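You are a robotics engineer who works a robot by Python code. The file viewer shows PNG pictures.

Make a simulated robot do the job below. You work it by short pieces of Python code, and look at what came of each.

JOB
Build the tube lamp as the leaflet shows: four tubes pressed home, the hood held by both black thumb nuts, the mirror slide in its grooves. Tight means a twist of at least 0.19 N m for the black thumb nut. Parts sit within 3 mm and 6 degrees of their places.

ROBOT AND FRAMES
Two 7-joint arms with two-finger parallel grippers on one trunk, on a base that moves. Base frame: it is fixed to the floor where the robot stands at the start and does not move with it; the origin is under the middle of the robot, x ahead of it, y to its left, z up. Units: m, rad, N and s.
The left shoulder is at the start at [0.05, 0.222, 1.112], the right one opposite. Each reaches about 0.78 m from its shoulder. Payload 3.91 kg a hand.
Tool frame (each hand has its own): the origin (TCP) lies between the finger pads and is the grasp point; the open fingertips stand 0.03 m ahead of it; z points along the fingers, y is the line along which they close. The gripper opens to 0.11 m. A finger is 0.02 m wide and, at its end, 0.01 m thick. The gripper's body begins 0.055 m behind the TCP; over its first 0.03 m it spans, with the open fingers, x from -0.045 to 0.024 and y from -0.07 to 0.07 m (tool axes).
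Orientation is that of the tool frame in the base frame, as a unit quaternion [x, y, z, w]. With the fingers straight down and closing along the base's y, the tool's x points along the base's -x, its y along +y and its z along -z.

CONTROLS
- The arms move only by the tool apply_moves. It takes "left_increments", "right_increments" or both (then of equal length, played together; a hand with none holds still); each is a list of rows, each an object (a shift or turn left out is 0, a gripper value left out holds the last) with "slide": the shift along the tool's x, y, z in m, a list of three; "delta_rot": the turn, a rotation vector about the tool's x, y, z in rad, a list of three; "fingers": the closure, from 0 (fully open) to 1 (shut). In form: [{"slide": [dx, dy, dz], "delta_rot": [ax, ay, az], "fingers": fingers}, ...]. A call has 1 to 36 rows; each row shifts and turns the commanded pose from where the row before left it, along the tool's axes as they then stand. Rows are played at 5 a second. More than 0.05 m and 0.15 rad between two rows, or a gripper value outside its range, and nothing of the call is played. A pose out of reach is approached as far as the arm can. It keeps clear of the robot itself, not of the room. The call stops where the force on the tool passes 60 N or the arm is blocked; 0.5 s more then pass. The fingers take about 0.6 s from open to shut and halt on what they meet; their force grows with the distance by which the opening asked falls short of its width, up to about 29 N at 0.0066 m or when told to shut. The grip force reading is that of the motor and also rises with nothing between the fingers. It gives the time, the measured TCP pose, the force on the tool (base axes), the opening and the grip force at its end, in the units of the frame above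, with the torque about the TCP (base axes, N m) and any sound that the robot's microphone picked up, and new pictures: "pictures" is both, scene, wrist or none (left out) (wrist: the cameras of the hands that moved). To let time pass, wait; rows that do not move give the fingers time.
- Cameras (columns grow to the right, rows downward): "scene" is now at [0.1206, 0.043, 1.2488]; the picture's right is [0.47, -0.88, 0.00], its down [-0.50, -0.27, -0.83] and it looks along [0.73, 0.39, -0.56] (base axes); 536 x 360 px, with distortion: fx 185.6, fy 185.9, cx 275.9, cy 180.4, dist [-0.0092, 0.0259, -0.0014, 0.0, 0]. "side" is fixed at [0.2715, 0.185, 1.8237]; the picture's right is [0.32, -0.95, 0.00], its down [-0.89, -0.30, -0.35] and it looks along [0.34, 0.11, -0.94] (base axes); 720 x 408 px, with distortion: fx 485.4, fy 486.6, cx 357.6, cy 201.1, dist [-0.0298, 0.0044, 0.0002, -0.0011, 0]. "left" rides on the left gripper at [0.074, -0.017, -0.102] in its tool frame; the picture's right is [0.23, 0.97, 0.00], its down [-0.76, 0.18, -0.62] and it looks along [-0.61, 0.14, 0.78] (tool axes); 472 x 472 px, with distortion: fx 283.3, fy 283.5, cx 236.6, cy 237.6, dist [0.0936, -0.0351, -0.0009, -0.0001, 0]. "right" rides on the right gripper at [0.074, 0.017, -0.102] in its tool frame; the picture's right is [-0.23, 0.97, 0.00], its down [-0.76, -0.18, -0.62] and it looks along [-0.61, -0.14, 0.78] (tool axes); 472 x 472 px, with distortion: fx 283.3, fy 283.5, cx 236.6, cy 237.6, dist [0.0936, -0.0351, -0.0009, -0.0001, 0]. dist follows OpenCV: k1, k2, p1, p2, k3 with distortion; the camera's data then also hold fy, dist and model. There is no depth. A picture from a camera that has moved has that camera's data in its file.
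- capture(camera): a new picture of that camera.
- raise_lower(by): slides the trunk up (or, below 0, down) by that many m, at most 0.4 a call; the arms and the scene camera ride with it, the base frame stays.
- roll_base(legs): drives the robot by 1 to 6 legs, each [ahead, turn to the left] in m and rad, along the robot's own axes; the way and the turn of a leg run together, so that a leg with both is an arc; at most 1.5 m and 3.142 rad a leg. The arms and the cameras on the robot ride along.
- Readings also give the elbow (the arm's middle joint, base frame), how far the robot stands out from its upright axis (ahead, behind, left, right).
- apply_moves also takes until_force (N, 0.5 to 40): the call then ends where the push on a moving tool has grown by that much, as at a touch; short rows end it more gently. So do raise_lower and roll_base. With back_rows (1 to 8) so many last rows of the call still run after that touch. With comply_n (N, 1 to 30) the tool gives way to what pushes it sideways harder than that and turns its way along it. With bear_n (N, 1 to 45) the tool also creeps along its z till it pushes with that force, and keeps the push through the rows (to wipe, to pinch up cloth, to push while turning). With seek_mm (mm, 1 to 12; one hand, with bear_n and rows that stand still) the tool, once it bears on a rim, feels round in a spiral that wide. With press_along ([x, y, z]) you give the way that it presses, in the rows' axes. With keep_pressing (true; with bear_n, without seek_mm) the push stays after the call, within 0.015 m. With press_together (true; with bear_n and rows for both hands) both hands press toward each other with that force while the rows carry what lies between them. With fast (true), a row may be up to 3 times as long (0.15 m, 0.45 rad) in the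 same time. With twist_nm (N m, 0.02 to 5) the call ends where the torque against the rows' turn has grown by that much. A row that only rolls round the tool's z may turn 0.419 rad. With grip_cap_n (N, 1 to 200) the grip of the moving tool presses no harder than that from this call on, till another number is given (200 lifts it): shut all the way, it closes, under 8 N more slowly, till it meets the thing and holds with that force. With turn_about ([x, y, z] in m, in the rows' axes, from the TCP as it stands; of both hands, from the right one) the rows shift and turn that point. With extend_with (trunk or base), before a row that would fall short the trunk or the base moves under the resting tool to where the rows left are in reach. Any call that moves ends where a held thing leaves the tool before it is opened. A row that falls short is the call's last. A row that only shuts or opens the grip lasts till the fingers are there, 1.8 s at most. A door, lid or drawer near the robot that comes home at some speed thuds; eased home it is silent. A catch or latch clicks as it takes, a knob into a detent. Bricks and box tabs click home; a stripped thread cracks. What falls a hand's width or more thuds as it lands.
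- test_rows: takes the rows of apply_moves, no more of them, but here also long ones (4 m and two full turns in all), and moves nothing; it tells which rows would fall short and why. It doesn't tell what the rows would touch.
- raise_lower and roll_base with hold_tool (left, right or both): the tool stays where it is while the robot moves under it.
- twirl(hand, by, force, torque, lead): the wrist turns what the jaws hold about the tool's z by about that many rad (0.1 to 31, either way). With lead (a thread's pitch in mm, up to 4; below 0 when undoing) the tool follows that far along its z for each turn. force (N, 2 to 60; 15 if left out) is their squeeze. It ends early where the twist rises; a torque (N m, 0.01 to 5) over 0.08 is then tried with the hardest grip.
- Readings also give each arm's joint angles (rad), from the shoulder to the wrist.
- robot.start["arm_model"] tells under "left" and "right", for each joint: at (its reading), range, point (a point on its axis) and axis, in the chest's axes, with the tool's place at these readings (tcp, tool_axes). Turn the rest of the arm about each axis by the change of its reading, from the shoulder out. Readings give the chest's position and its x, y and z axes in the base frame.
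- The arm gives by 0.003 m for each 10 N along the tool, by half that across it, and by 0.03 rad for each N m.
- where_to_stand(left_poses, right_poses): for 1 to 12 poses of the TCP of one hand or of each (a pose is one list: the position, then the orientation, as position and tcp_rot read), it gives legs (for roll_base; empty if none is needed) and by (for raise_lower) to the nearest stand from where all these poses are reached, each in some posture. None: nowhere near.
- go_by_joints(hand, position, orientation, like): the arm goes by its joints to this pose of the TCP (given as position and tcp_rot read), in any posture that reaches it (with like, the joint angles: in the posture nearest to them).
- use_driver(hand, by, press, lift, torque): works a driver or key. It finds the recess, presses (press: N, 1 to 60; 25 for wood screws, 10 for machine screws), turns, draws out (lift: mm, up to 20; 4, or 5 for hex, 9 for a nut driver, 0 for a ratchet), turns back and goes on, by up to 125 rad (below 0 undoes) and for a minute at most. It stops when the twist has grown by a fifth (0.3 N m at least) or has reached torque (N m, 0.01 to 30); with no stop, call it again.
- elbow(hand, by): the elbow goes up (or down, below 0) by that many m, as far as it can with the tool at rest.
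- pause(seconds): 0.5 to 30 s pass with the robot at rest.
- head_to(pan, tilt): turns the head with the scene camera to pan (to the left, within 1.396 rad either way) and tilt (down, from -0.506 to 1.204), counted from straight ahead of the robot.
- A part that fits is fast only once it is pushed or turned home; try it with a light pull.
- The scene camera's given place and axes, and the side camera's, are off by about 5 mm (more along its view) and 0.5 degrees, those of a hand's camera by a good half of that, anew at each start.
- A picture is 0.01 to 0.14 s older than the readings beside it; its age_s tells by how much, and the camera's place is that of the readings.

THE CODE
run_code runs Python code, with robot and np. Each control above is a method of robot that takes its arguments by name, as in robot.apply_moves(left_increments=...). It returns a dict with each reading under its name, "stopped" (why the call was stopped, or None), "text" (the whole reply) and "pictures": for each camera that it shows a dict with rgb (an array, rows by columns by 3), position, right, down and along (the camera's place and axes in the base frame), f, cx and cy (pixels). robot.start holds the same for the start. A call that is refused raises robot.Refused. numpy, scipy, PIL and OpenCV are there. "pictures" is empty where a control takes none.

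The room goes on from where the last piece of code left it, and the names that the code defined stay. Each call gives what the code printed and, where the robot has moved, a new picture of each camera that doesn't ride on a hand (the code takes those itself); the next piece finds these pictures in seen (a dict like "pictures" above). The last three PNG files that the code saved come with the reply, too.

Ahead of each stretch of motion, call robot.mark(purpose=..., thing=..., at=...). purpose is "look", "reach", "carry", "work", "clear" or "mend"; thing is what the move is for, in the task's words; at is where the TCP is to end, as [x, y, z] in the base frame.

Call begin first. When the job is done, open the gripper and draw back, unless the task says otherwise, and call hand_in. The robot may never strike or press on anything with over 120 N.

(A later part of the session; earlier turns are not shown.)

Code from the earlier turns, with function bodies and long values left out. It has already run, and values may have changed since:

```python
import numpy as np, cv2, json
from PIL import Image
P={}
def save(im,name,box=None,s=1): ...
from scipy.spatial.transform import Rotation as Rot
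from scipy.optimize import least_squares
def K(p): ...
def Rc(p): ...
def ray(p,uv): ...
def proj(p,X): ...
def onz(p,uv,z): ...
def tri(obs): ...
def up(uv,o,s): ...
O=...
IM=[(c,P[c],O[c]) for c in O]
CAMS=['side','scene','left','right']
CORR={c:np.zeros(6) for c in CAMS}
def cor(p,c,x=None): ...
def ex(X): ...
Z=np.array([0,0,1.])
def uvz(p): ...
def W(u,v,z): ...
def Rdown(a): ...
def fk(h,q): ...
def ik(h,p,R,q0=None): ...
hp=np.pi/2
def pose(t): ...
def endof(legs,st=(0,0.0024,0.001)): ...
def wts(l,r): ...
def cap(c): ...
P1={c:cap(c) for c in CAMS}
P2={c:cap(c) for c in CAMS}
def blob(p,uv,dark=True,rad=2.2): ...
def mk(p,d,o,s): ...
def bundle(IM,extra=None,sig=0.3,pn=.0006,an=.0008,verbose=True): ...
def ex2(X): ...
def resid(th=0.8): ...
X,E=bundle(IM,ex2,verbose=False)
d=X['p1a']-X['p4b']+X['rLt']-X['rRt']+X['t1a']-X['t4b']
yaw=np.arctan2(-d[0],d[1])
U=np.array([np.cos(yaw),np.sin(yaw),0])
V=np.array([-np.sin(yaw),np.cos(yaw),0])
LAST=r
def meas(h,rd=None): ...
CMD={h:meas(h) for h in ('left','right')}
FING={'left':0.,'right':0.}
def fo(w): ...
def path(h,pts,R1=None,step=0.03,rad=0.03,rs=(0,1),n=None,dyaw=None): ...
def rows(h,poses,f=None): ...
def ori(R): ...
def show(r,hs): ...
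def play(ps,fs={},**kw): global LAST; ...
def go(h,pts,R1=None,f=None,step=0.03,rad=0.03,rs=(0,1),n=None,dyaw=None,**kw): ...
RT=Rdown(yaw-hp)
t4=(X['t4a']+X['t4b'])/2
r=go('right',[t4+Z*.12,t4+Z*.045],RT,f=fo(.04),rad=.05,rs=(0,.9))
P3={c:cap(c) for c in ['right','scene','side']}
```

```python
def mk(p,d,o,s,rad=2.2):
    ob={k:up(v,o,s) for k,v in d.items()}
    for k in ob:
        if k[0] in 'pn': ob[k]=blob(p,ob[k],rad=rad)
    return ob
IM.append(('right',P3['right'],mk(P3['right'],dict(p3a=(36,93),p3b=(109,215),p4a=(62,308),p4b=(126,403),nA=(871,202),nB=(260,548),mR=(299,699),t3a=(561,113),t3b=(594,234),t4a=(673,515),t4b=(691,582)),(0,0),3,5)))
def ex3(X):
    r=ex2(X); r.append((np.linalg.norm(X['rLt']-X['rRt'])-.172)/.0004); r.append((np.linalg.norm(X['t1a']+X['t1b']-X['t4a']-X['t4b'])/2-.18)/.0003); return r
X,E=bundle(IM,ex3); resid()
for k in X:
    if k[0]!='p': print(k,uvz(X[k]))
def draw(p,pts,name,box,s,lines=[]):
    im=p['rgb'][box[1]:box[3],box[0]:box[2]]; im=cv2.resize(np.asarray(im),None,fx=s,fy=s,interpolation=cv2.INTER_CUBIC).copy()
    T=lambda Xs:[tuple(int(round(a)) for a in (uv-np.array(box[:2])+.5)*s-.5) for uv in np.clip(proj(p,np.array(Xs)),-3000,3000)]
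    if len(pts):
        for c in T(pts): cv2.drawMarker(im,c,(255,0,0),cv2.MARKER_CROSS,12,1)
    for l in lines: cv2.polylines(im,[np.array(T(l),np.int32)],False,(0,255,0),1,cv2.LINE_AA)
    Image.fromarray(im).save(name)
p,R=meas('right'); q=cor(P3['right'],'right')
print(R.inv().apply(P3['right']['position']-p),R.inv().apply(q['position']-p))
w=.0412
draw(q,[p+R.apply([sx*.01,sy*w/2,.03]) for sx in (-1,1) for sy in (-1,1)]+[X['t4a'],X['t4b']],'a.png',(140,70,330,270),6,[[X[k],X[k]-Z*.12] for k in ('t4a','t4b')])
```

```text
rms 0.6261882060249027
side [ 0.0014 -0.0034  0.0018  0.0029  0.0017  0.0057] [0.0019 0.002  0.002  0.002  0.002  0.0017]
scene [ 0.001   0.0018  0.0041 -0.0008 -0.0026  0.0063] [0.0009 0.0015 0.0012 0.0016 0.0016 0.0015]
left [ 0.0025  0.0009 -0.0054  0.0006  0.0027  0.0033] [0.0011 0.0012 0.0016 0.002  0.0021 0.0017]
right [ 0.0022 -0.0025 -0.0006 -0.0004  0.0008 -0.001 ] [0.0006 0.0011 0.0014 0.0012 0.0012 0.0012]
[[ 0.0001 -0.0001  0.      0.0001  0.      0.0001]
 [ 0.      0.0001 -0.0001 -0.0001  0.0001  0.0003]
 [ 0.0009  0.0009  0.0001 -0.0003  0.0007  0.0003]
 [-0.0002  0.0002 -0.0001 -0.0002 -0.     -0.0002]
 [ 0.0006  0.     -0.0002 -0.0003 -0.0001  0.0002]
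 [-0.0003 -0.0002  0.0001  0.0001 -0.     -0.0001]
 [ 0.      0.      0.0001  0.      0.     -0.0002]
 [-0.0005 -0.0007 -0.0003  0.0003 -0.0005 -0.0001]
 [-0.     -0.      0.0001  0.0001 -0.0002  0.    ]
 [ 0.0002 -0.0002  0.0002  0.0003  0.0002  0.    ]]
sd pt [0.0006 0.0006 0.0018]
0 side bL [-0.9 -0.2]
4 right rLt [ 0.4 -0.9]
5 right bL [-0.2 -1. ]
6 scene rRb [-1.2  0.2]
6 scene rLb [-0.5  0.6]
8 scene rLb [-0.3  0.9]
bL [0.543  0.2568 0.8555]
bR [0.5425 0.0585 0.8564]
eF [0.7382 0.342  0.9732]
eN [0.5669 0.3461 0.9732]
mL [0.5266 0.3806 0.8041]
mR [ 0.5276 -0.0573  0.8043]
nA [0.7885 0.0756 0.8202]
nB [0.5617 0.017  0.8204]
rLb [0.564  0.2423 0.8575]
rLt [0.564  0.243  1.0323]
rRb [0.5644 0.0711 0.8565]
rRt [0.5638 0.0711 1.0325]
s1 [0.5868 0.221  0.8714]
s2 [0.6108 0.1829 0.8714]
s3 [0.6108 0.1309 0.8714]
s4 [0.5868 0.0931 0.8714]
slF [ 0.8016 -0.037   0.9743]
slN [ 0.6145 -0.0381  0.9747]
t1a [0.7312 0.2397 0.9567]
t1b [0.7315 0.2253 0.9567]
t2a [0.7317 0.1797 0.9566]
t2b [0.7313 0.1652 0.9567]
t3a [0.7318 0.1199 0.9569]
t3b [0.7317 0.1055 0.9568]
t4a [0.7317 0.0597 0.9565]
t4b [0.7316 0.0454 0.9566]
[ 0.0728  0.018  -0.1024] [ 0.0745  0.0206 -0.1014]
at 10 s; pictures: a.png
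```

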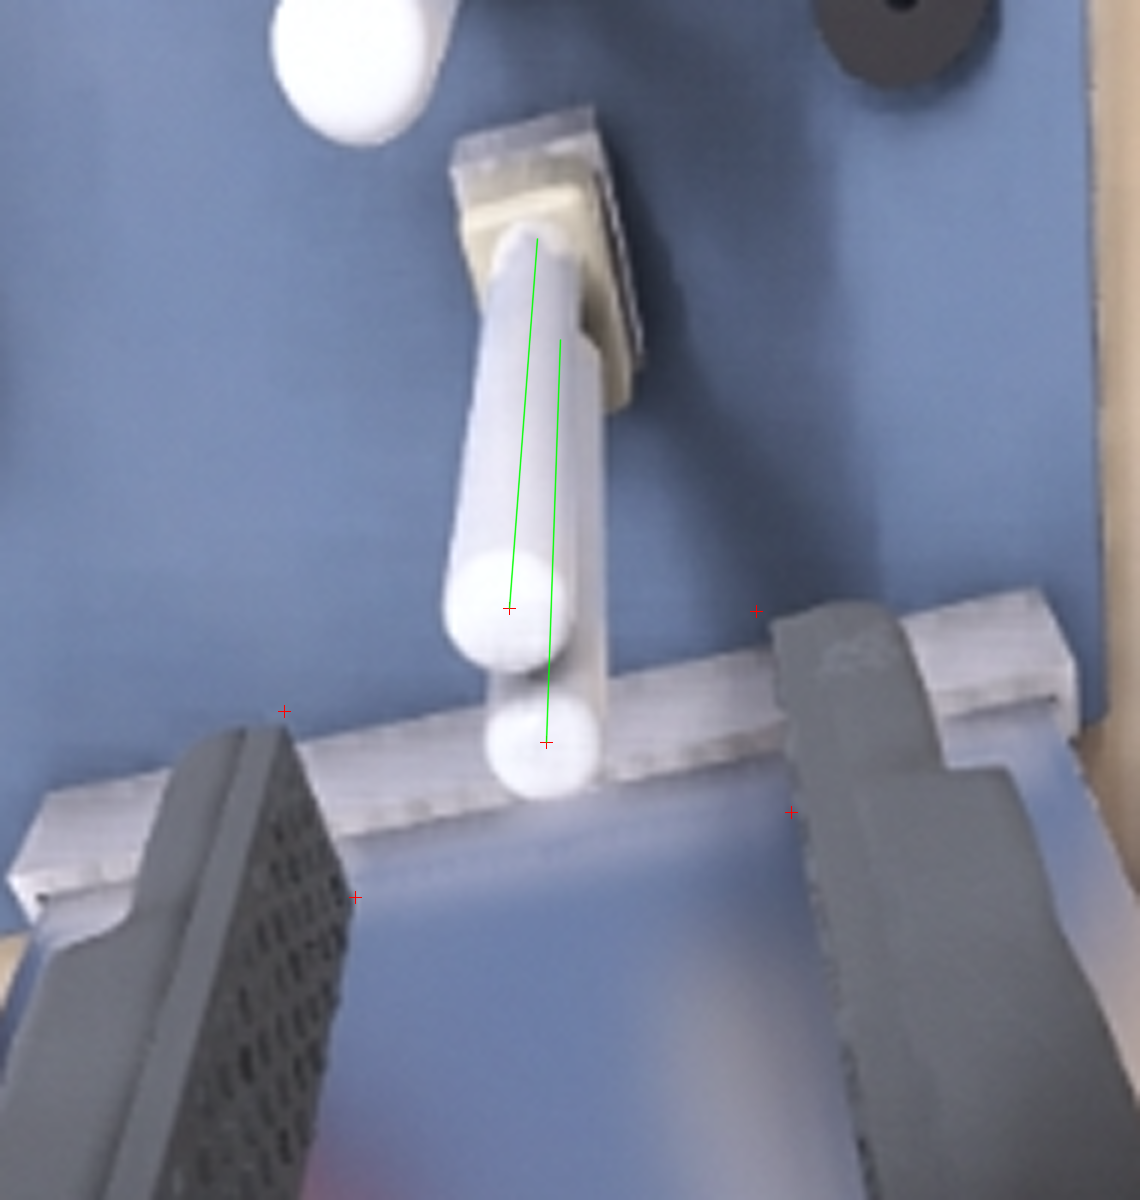

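```python
ZG=0.944
robot.mark(purpose='reach',thing='tube',at=list(W(.7315,.0526,ZG)))
ps=path('right',[W(.7315,.0526,.98),W(.7315,.0526,ZG)],step=.02)
ps2=ps+[ps[-1]]
r=play({'right':ps2},{'right':[fo(.04)]*(len(ps)-2)+[fo(.032),fo(.024),1.]})
G4=cap('right'); RG4=r
save(G4,'a.png',(0,0,472,340),3)
```

```text
right uvz [0.7324 0.0523 0.9432] cmd [0.7315 0.0526 0.944 ] ori [-90.06   0.25  -0.06] [-90.   0.  -0.] 
  F [ 0.8  0.1 -0.5] M [-0.02 -0.02  0.04] w 0.0115 g 28.6 elb [ 0.556 -0.171  1.17 ] q [1.801, 0.504, -1.862, 1.396, -1.337, 1.436, -0.6]
stopped: None {"right joints allow a turn about the tool's z of": [3.84, -2.269]} t 11.6
at 12 s; pictures: scene, side, a.png
```

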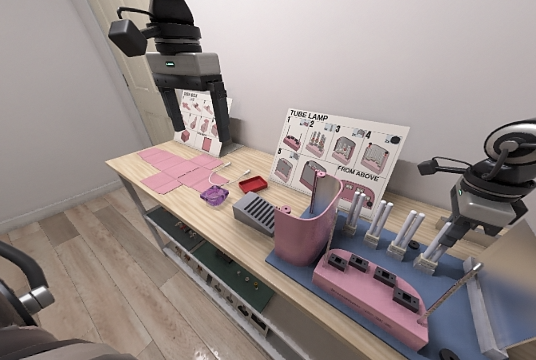

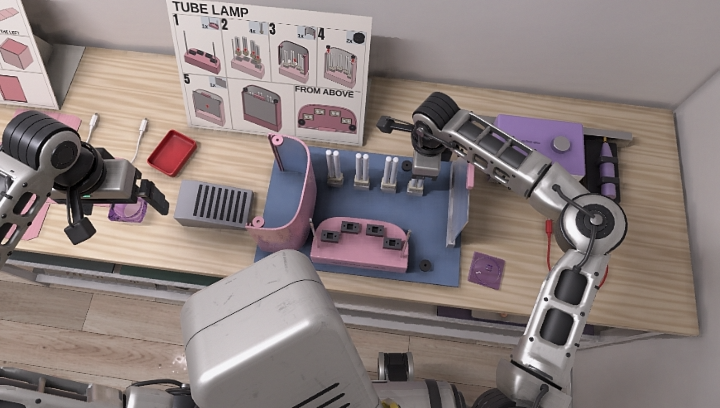

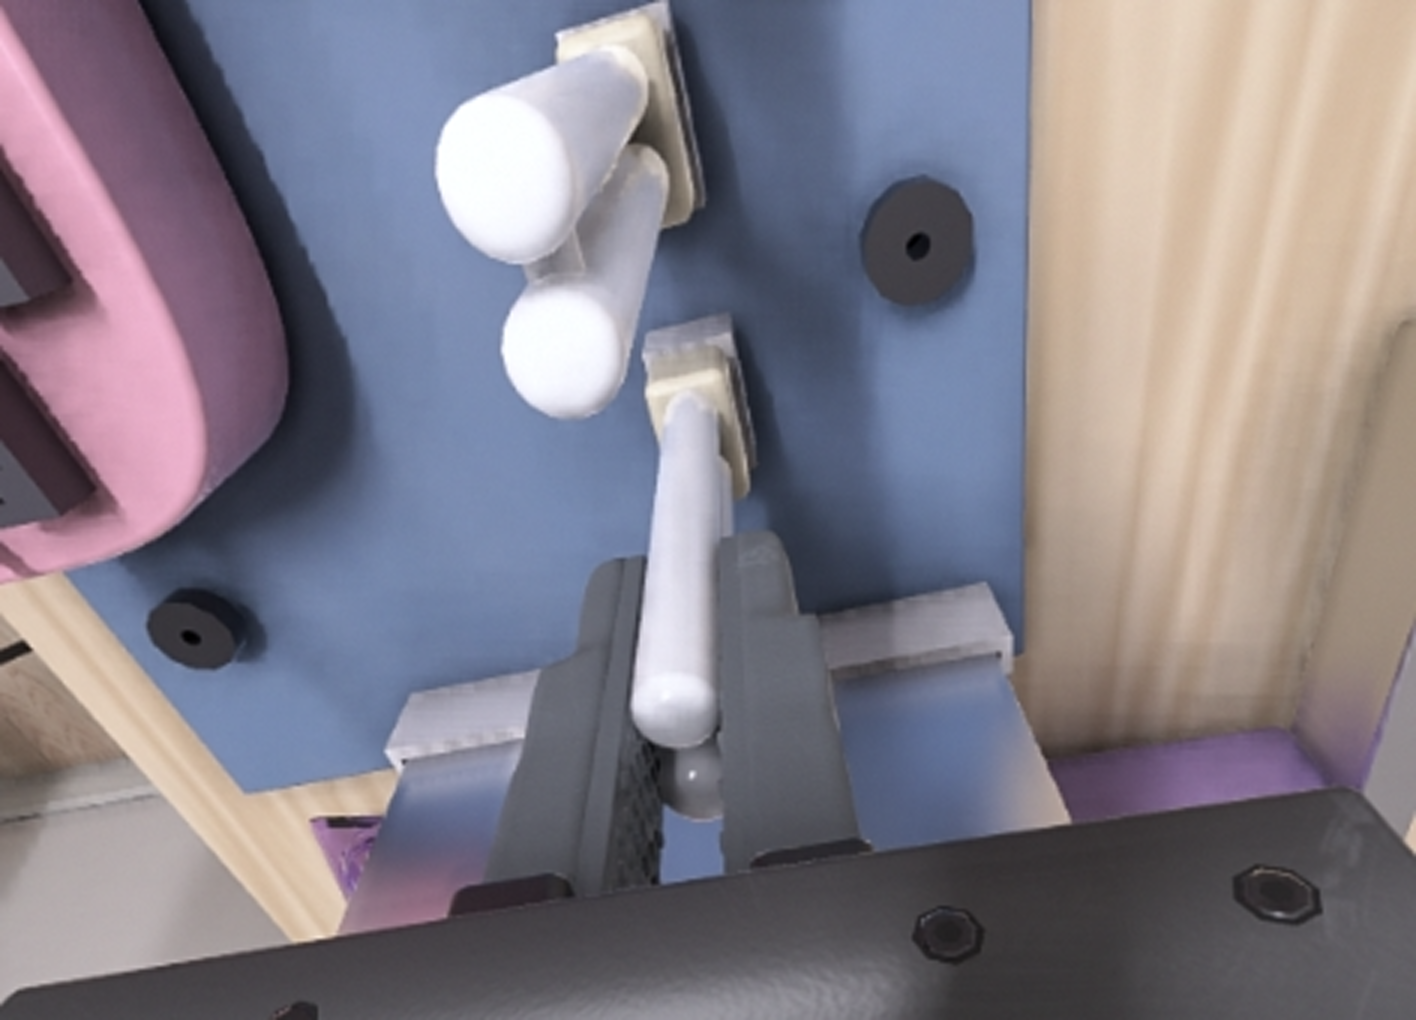

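```python
robot.mark(purpose='carry',thing='tube',at=list(W(.5868,.0931,.995)))
ps=path('right',[W(.7315,.0526,1.04),W(.64,.0931,1.04),W(.5868,.0931,1.04),W(.5868,.0931,1.024)],step=.022,rad=.03)
# finger outline check against the earlier scene picture
sc=cor(P3['scene'],'scene'); p=W(.7334,.0518,1.0015)
ls=[[p+RT.apply([sx*.01,-.0206-t,z]) for t,z in ((.01,.03),(.01,.01),(.016,.008),(.02,-.04))] for sx in (-1,1,-1.9)]
draw(sc,[],'b.png',(430,150,536,250),10,ls)
print(robot.test_rows(right_increments=rows('right',ps))['text'])
```

```text
every row is in reach
at 12 s; pictures: scene, side, b.png
```

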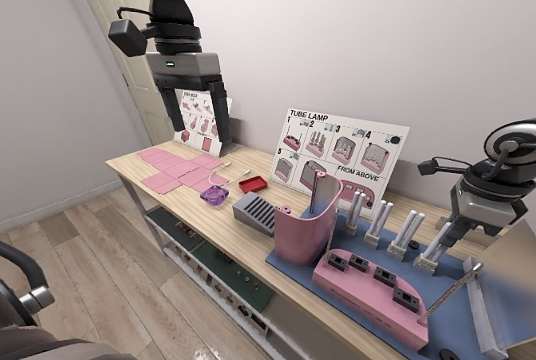

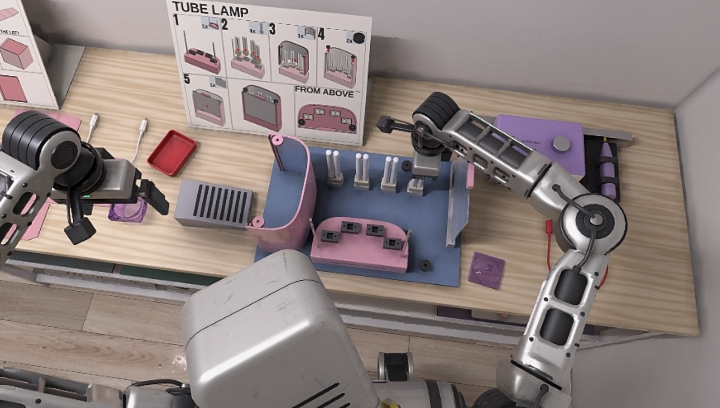

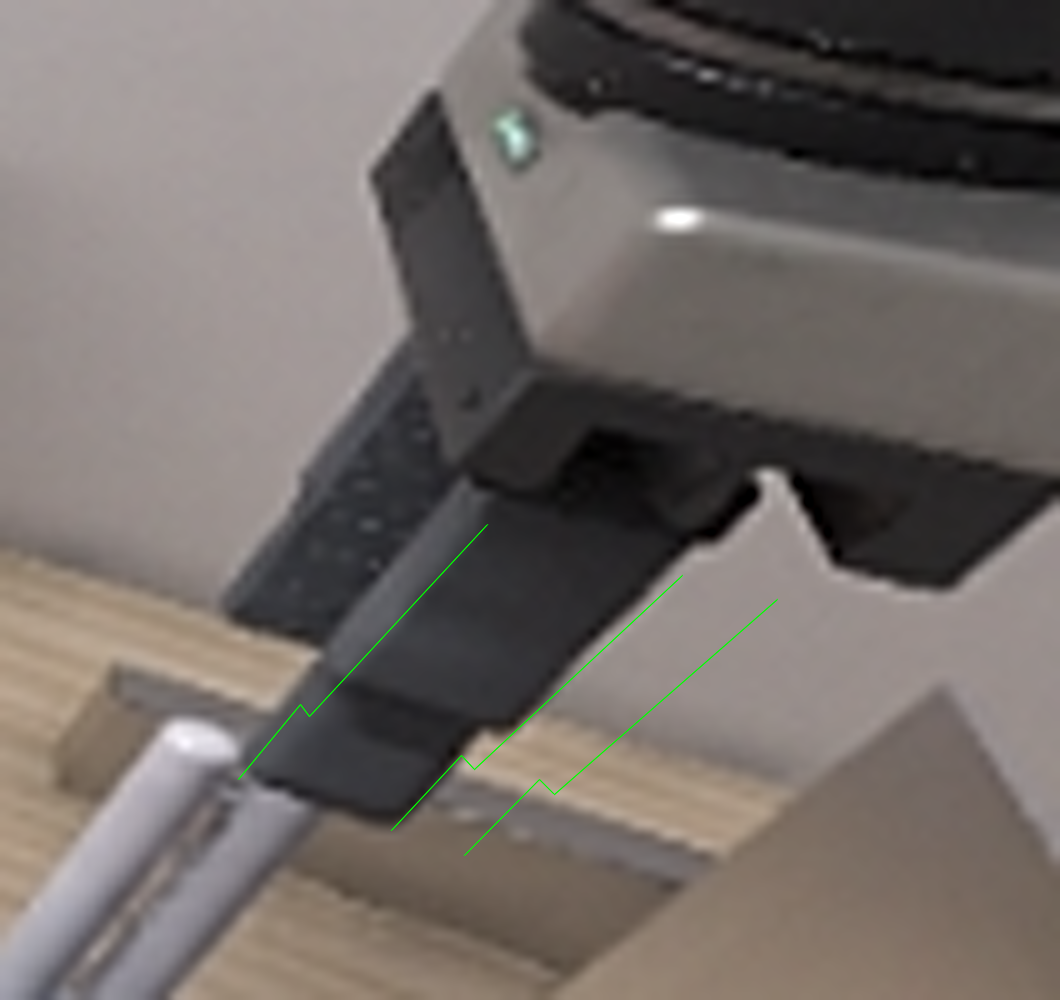

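```python
r=play({'right':ps})
P4={c:cap(c) for c in ['right','scene','side']}
save(P4['right'],'a.png',(0,0,472,340),3)
save(P4['scene'],'b.png',(320,170,536,350),6)
save(P4['right'],'c.png',(190,70,280,190),10)
```

```text
right uvz [0.5879 0.0933 1.0237] cmd [0.5868 0.0931 1.024 ] ori [-90.06   0.25  -0.06] [-90.   0.  -0.] 
  F [ 0.4 -0.2 -0.2] M [-0.   -0.01  0.04] w 0.0115 g 28.6 elb [ 0.53  -0.187  1.23 ] q [2.047, 0.555, -1.775, 1.915, -1.171, 1.496, -0.145]
stopped: None {"right joints allow a turn about the tool's z of": [3.665, -2.967]} t 14.9
at 15 s; pictures: scene, side, a.png, b.png, c.png
```

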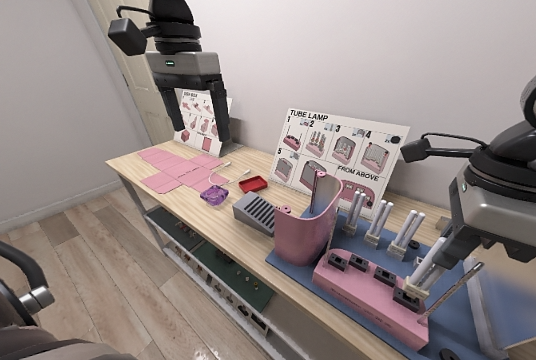

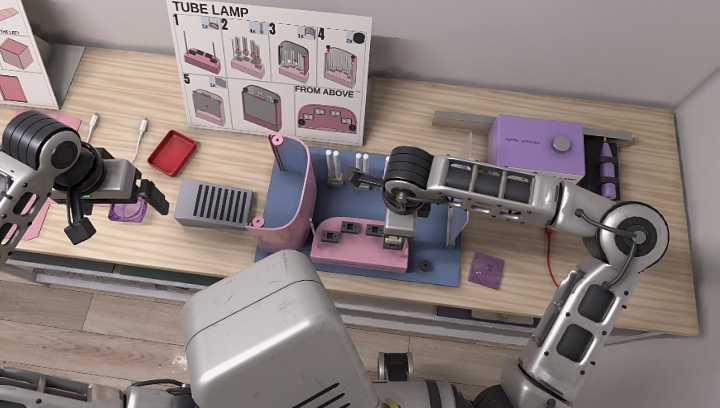

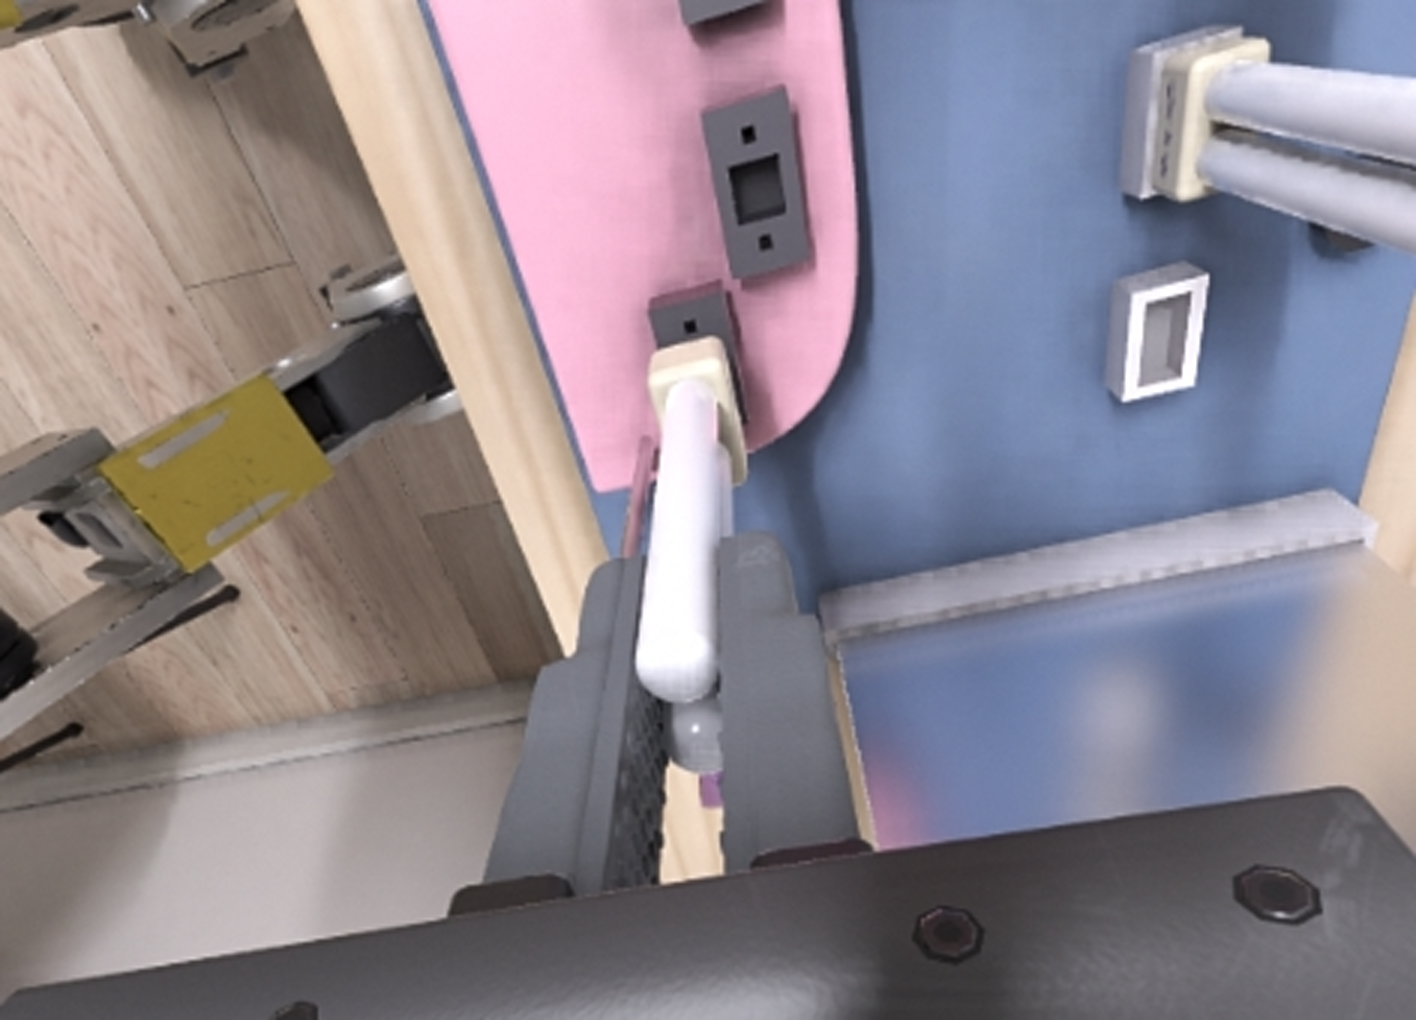

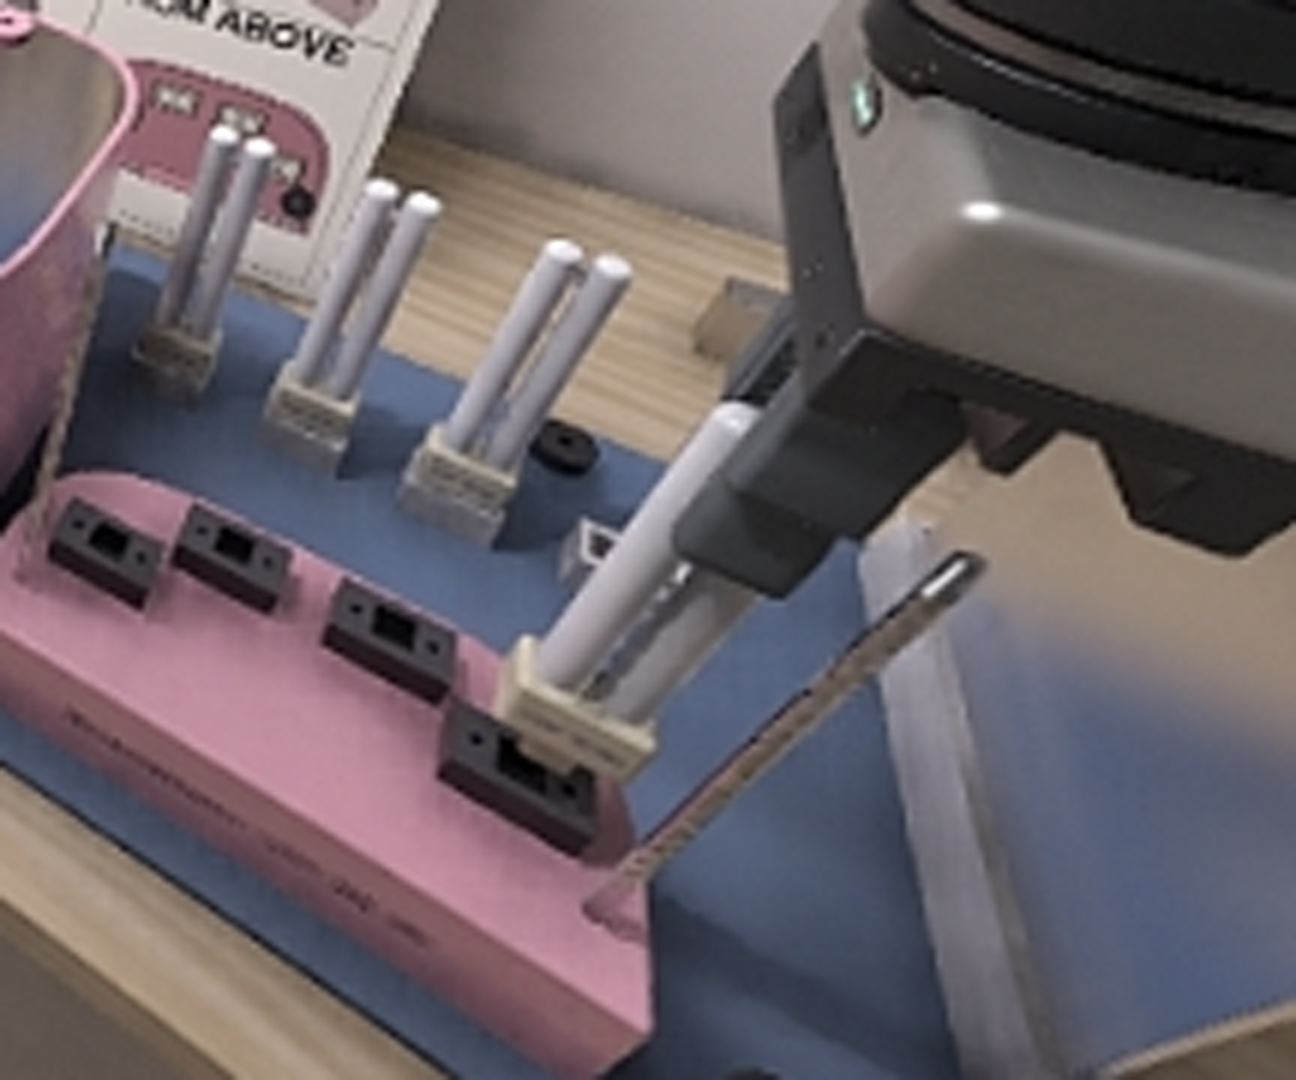

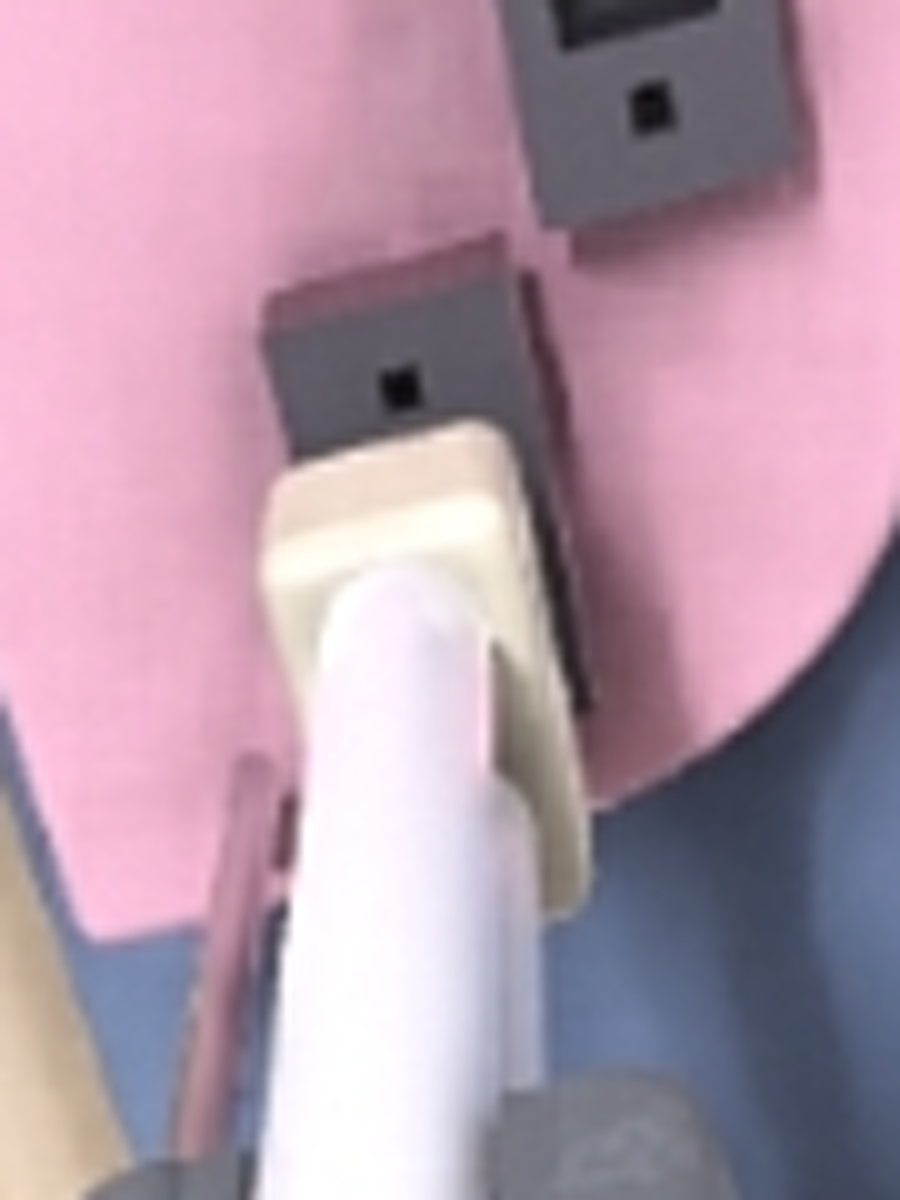

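```python
IM.append(('right',G4,mk(G4,dict(nA=(917,245),nB=(191,636),mR=(246,793),t3a=(506,178),t3b=(563,350)),(0,0),3,5)))
IM.append(('right',P4['right'],mk(P4['right'],dict(p3a=(748,133),p3b=(766,242),p4a=(690,326)),(0,0),3,5)))
X,E=bundle(IM,ex3); resid()
for k in ['s1','s2','s3','s4','t4a','t4b','t3a','rRt','rLt','mR']: print(k,uvz(X[k]))
q4=cor(P4['right'],'right',CORR['right']+E[-1]); qg=cor(G4,'right',CORR['right']+E[-2]); q3=cor(P3['right'],'right',CORR['right']+E[-3])
def boxl(c,du,dv,z0,z1,R=None):
    R=R or Rot.identity()
    cs=[(-1,-1),(-1,1),(1,1),(1,-1),(-1,-1)]; F=lambda a,b,z:c+R.apply(a*du/2*U+b*dv/2*V+z*Z)
    return [[F(a,b,z) for a,b in cs] for z in (z0,z1)]+[[F(a,b,z0),F(a,b,z1)] for a,b in cs[:4]]
def circ(c,r): return [c+r*(np.cos(t)*U+np.sin(t)*V) for t in np.linspace(0,2*np.pi,25)]
def tubel(top,R=None):
    return boxl(top,.018,.032,-.135,-.119,R)+boxl(top,.015,.012,-.148,-.135,R)[:1]+[circ(top+s*V*.00725,.00625) for s in (-1,1)]
t3=(X['t3a']+X['t3b'])/2; t4=(X['t4a']+X['t4b'])/2
top=W(*uvz(X['s4'])[:2],1.024+.0126-.0105)
draw(q4,[X['p4a']],'a.png',(190,0,472,270),5,tubel(t3)+tubel(top))
draw(qg,[],'b.png',(130,0,300,290),5,tubel(t3)+tubel(t4))
sc=cor(P4['scene'],'scene')
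draw(sc,[X[k] for k in ('p4a','p4b','p3a','p3b')],'c.png',(365,225,465,325),12,tubel(top))
```

```text
rms 0.6383374932666319
side [ 0.0011 -0.0032  0.0017  0.0031  0.0016  0.0059] [0.0019 0.002  0.002  0.002  0.002  0.0017]
scene [ 0.0007  0.0017  0.0044 -0.0008 -0.0026  0.0065] [0.0009 0.0015 0.0011 0.0016 0.0016 0.0015]
left [ 0.0028  0.001  -0.0052  0.0009  0.0028  0.0033] [0.0011 0.0012 0.0015 0.002  0.0021 0.0017]
right [ 0.0025 -0.0024 -0.0003 -0.0001  0.0012 -0.001 ] [0.0005 0.0011 0.0013 0.0012 0.0012 0.0012]
[[ 0.     -0.0001  0.      0.0001  0.      0.0001]
 [ 0.      0.0002 -0.0001 -0.0002  0.      0.0003]
 [ 0.0009  0.0009  0.0001 -0.0003  0.0007  0.0004]
 [-0.0002  0.     -0.0001 -0.0001 -0.     -0.0002]
 [ 0.0005  0.0001 -0.0002 -0.0004 -0.0001  0.0002]
 [-0.0003 -0.0002  0.      0.0001 -0.0002 -0.    ]
 [-0.      0.      0.0001  0.      0.0001 -0.0002]
 [-0.0005 -0.0007 -0.0002  0.0004 -0.0005 -0.0001]
 [ 0.     -0.0001  0.0001  0.0002 -0.0002  0.    ]
 [ 0.0002 -0.0006 -0.0003  0.0003 -0.0005  0.0002]
 [-0.0005 -0.0001  0.0001  0.0003  0.0007 -0.0004]
 [ 0.0008  0.0006  0.0005 -0.0003  0.0003  0.0002]]
sd pt [0.0006 0.0005 0.0018]
0 side bL [-0.8 -0.2]
4 right rLt [ 0.4 -0.9]
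5 right bL [-0.2 -1. ]
6 scene rRb [-1.2  0.2]
6 scene rLb [-0.5  0.7]
8 scene rLb [-0.3  0.9]
s1 [0.587  0.2214 0.8712]
s2 [0.611  0.1834 0.8712]
s3 [0.611  0.1313 0.8712]
s4 [0.587  0.0935 0.8712]
t4a [0.7319 0.06   0.9563]
t4b [0.7319 0.0457 0.9564]
t3a [0.7321 0.1202 0.9566]
rRt [0.564  0.0714 1.0324]
rLt [0.5642 0.2434 1.0321]
mR [ 0.5276 -0.0568  0.8048]
at 15 s; pictures: a.png, b.png, c.png
```

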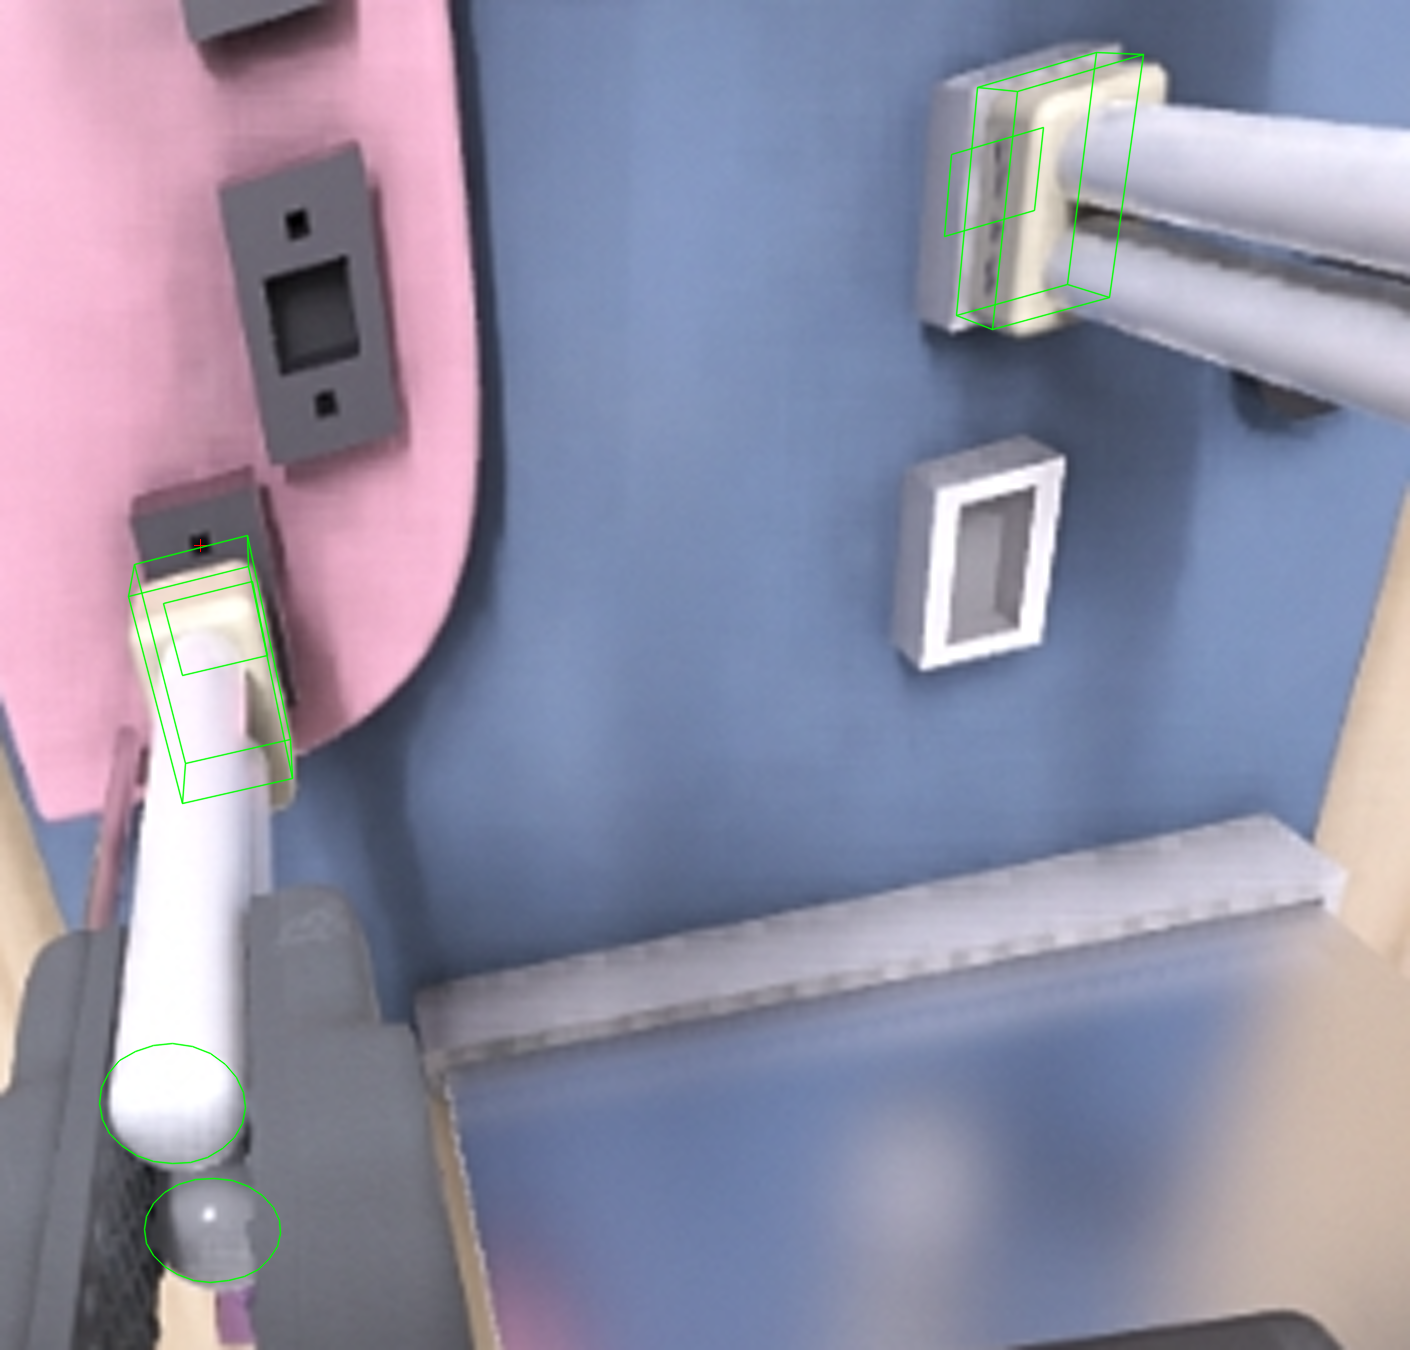

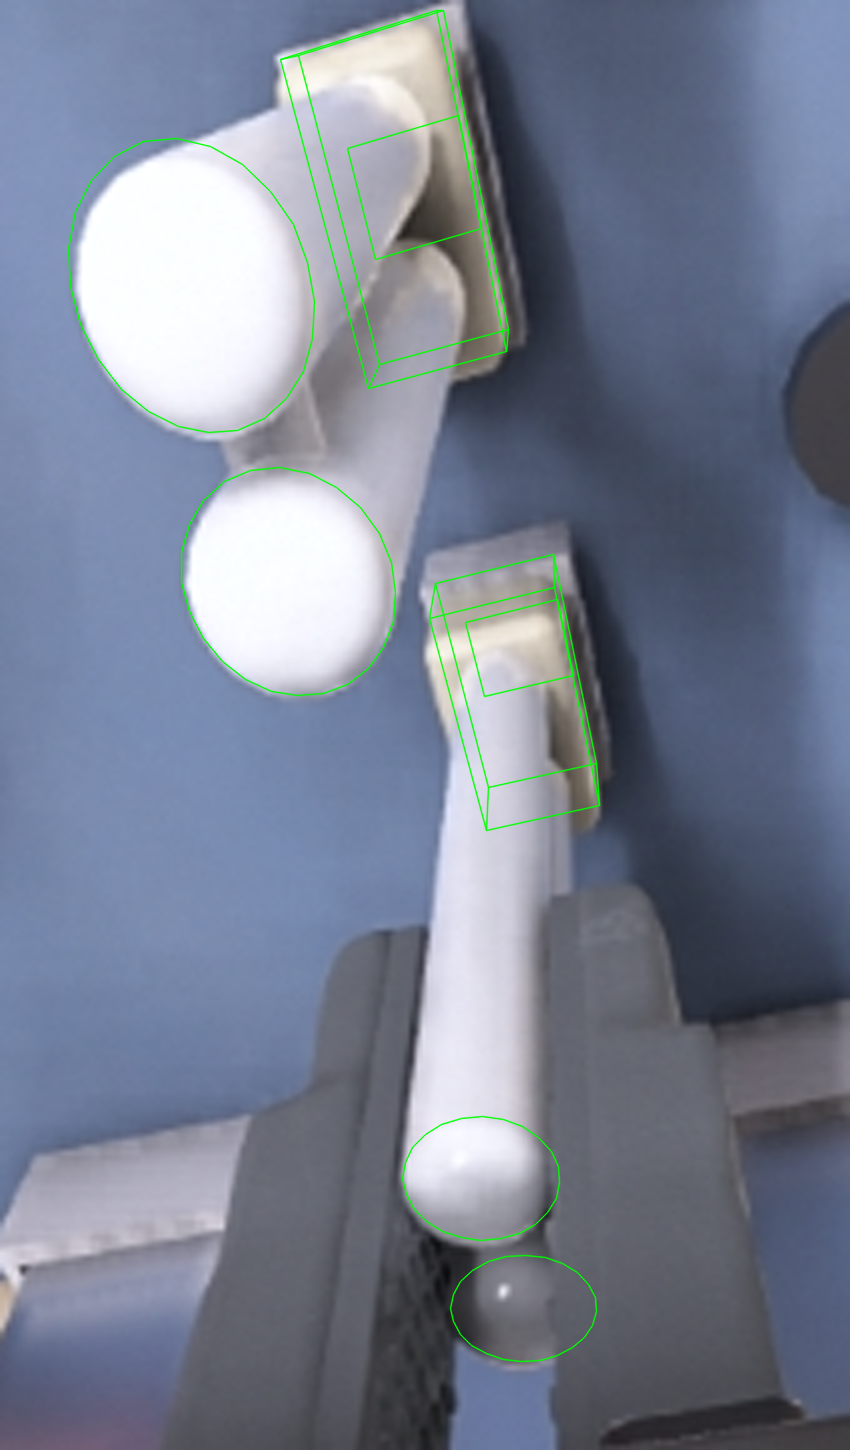

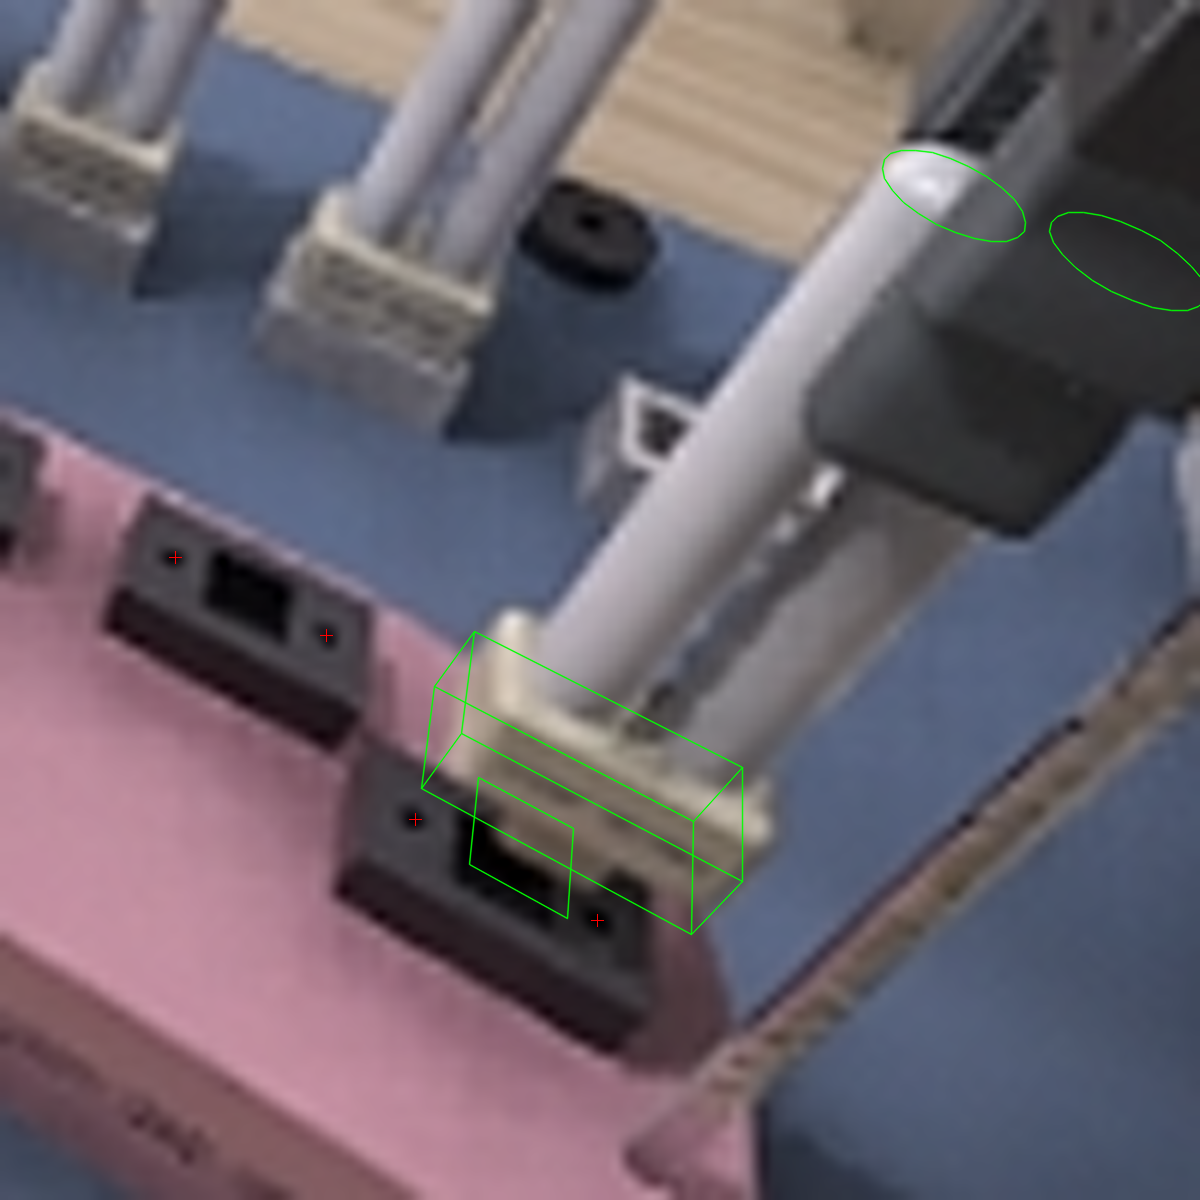

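```python
def tubel(top,R=None):
    return boxl(top,.018,.032,-.126,-.110,R)+boxl(top,.014,.011,-.138,-.126,R)[:1]+[circ(top+s*V*.00725,.00625) for s in (-1,1)]
draw(q4,[X['p4a']],'a.png',(190,0,430,180),6,tubel(t3)+tubel(top))
draw(qg,[],'b.png',(170,0,280,190),7,tubel(t3)+tubel(t4))
draw(sc,[X[k] for k in ('p4a','p4b','p3a','p3b')],'c.png',(365,225,465,325),12,tubel(top)+tubel(t3))
```

```text
at 15 s; pictures: a.png, b.png, c.png
```

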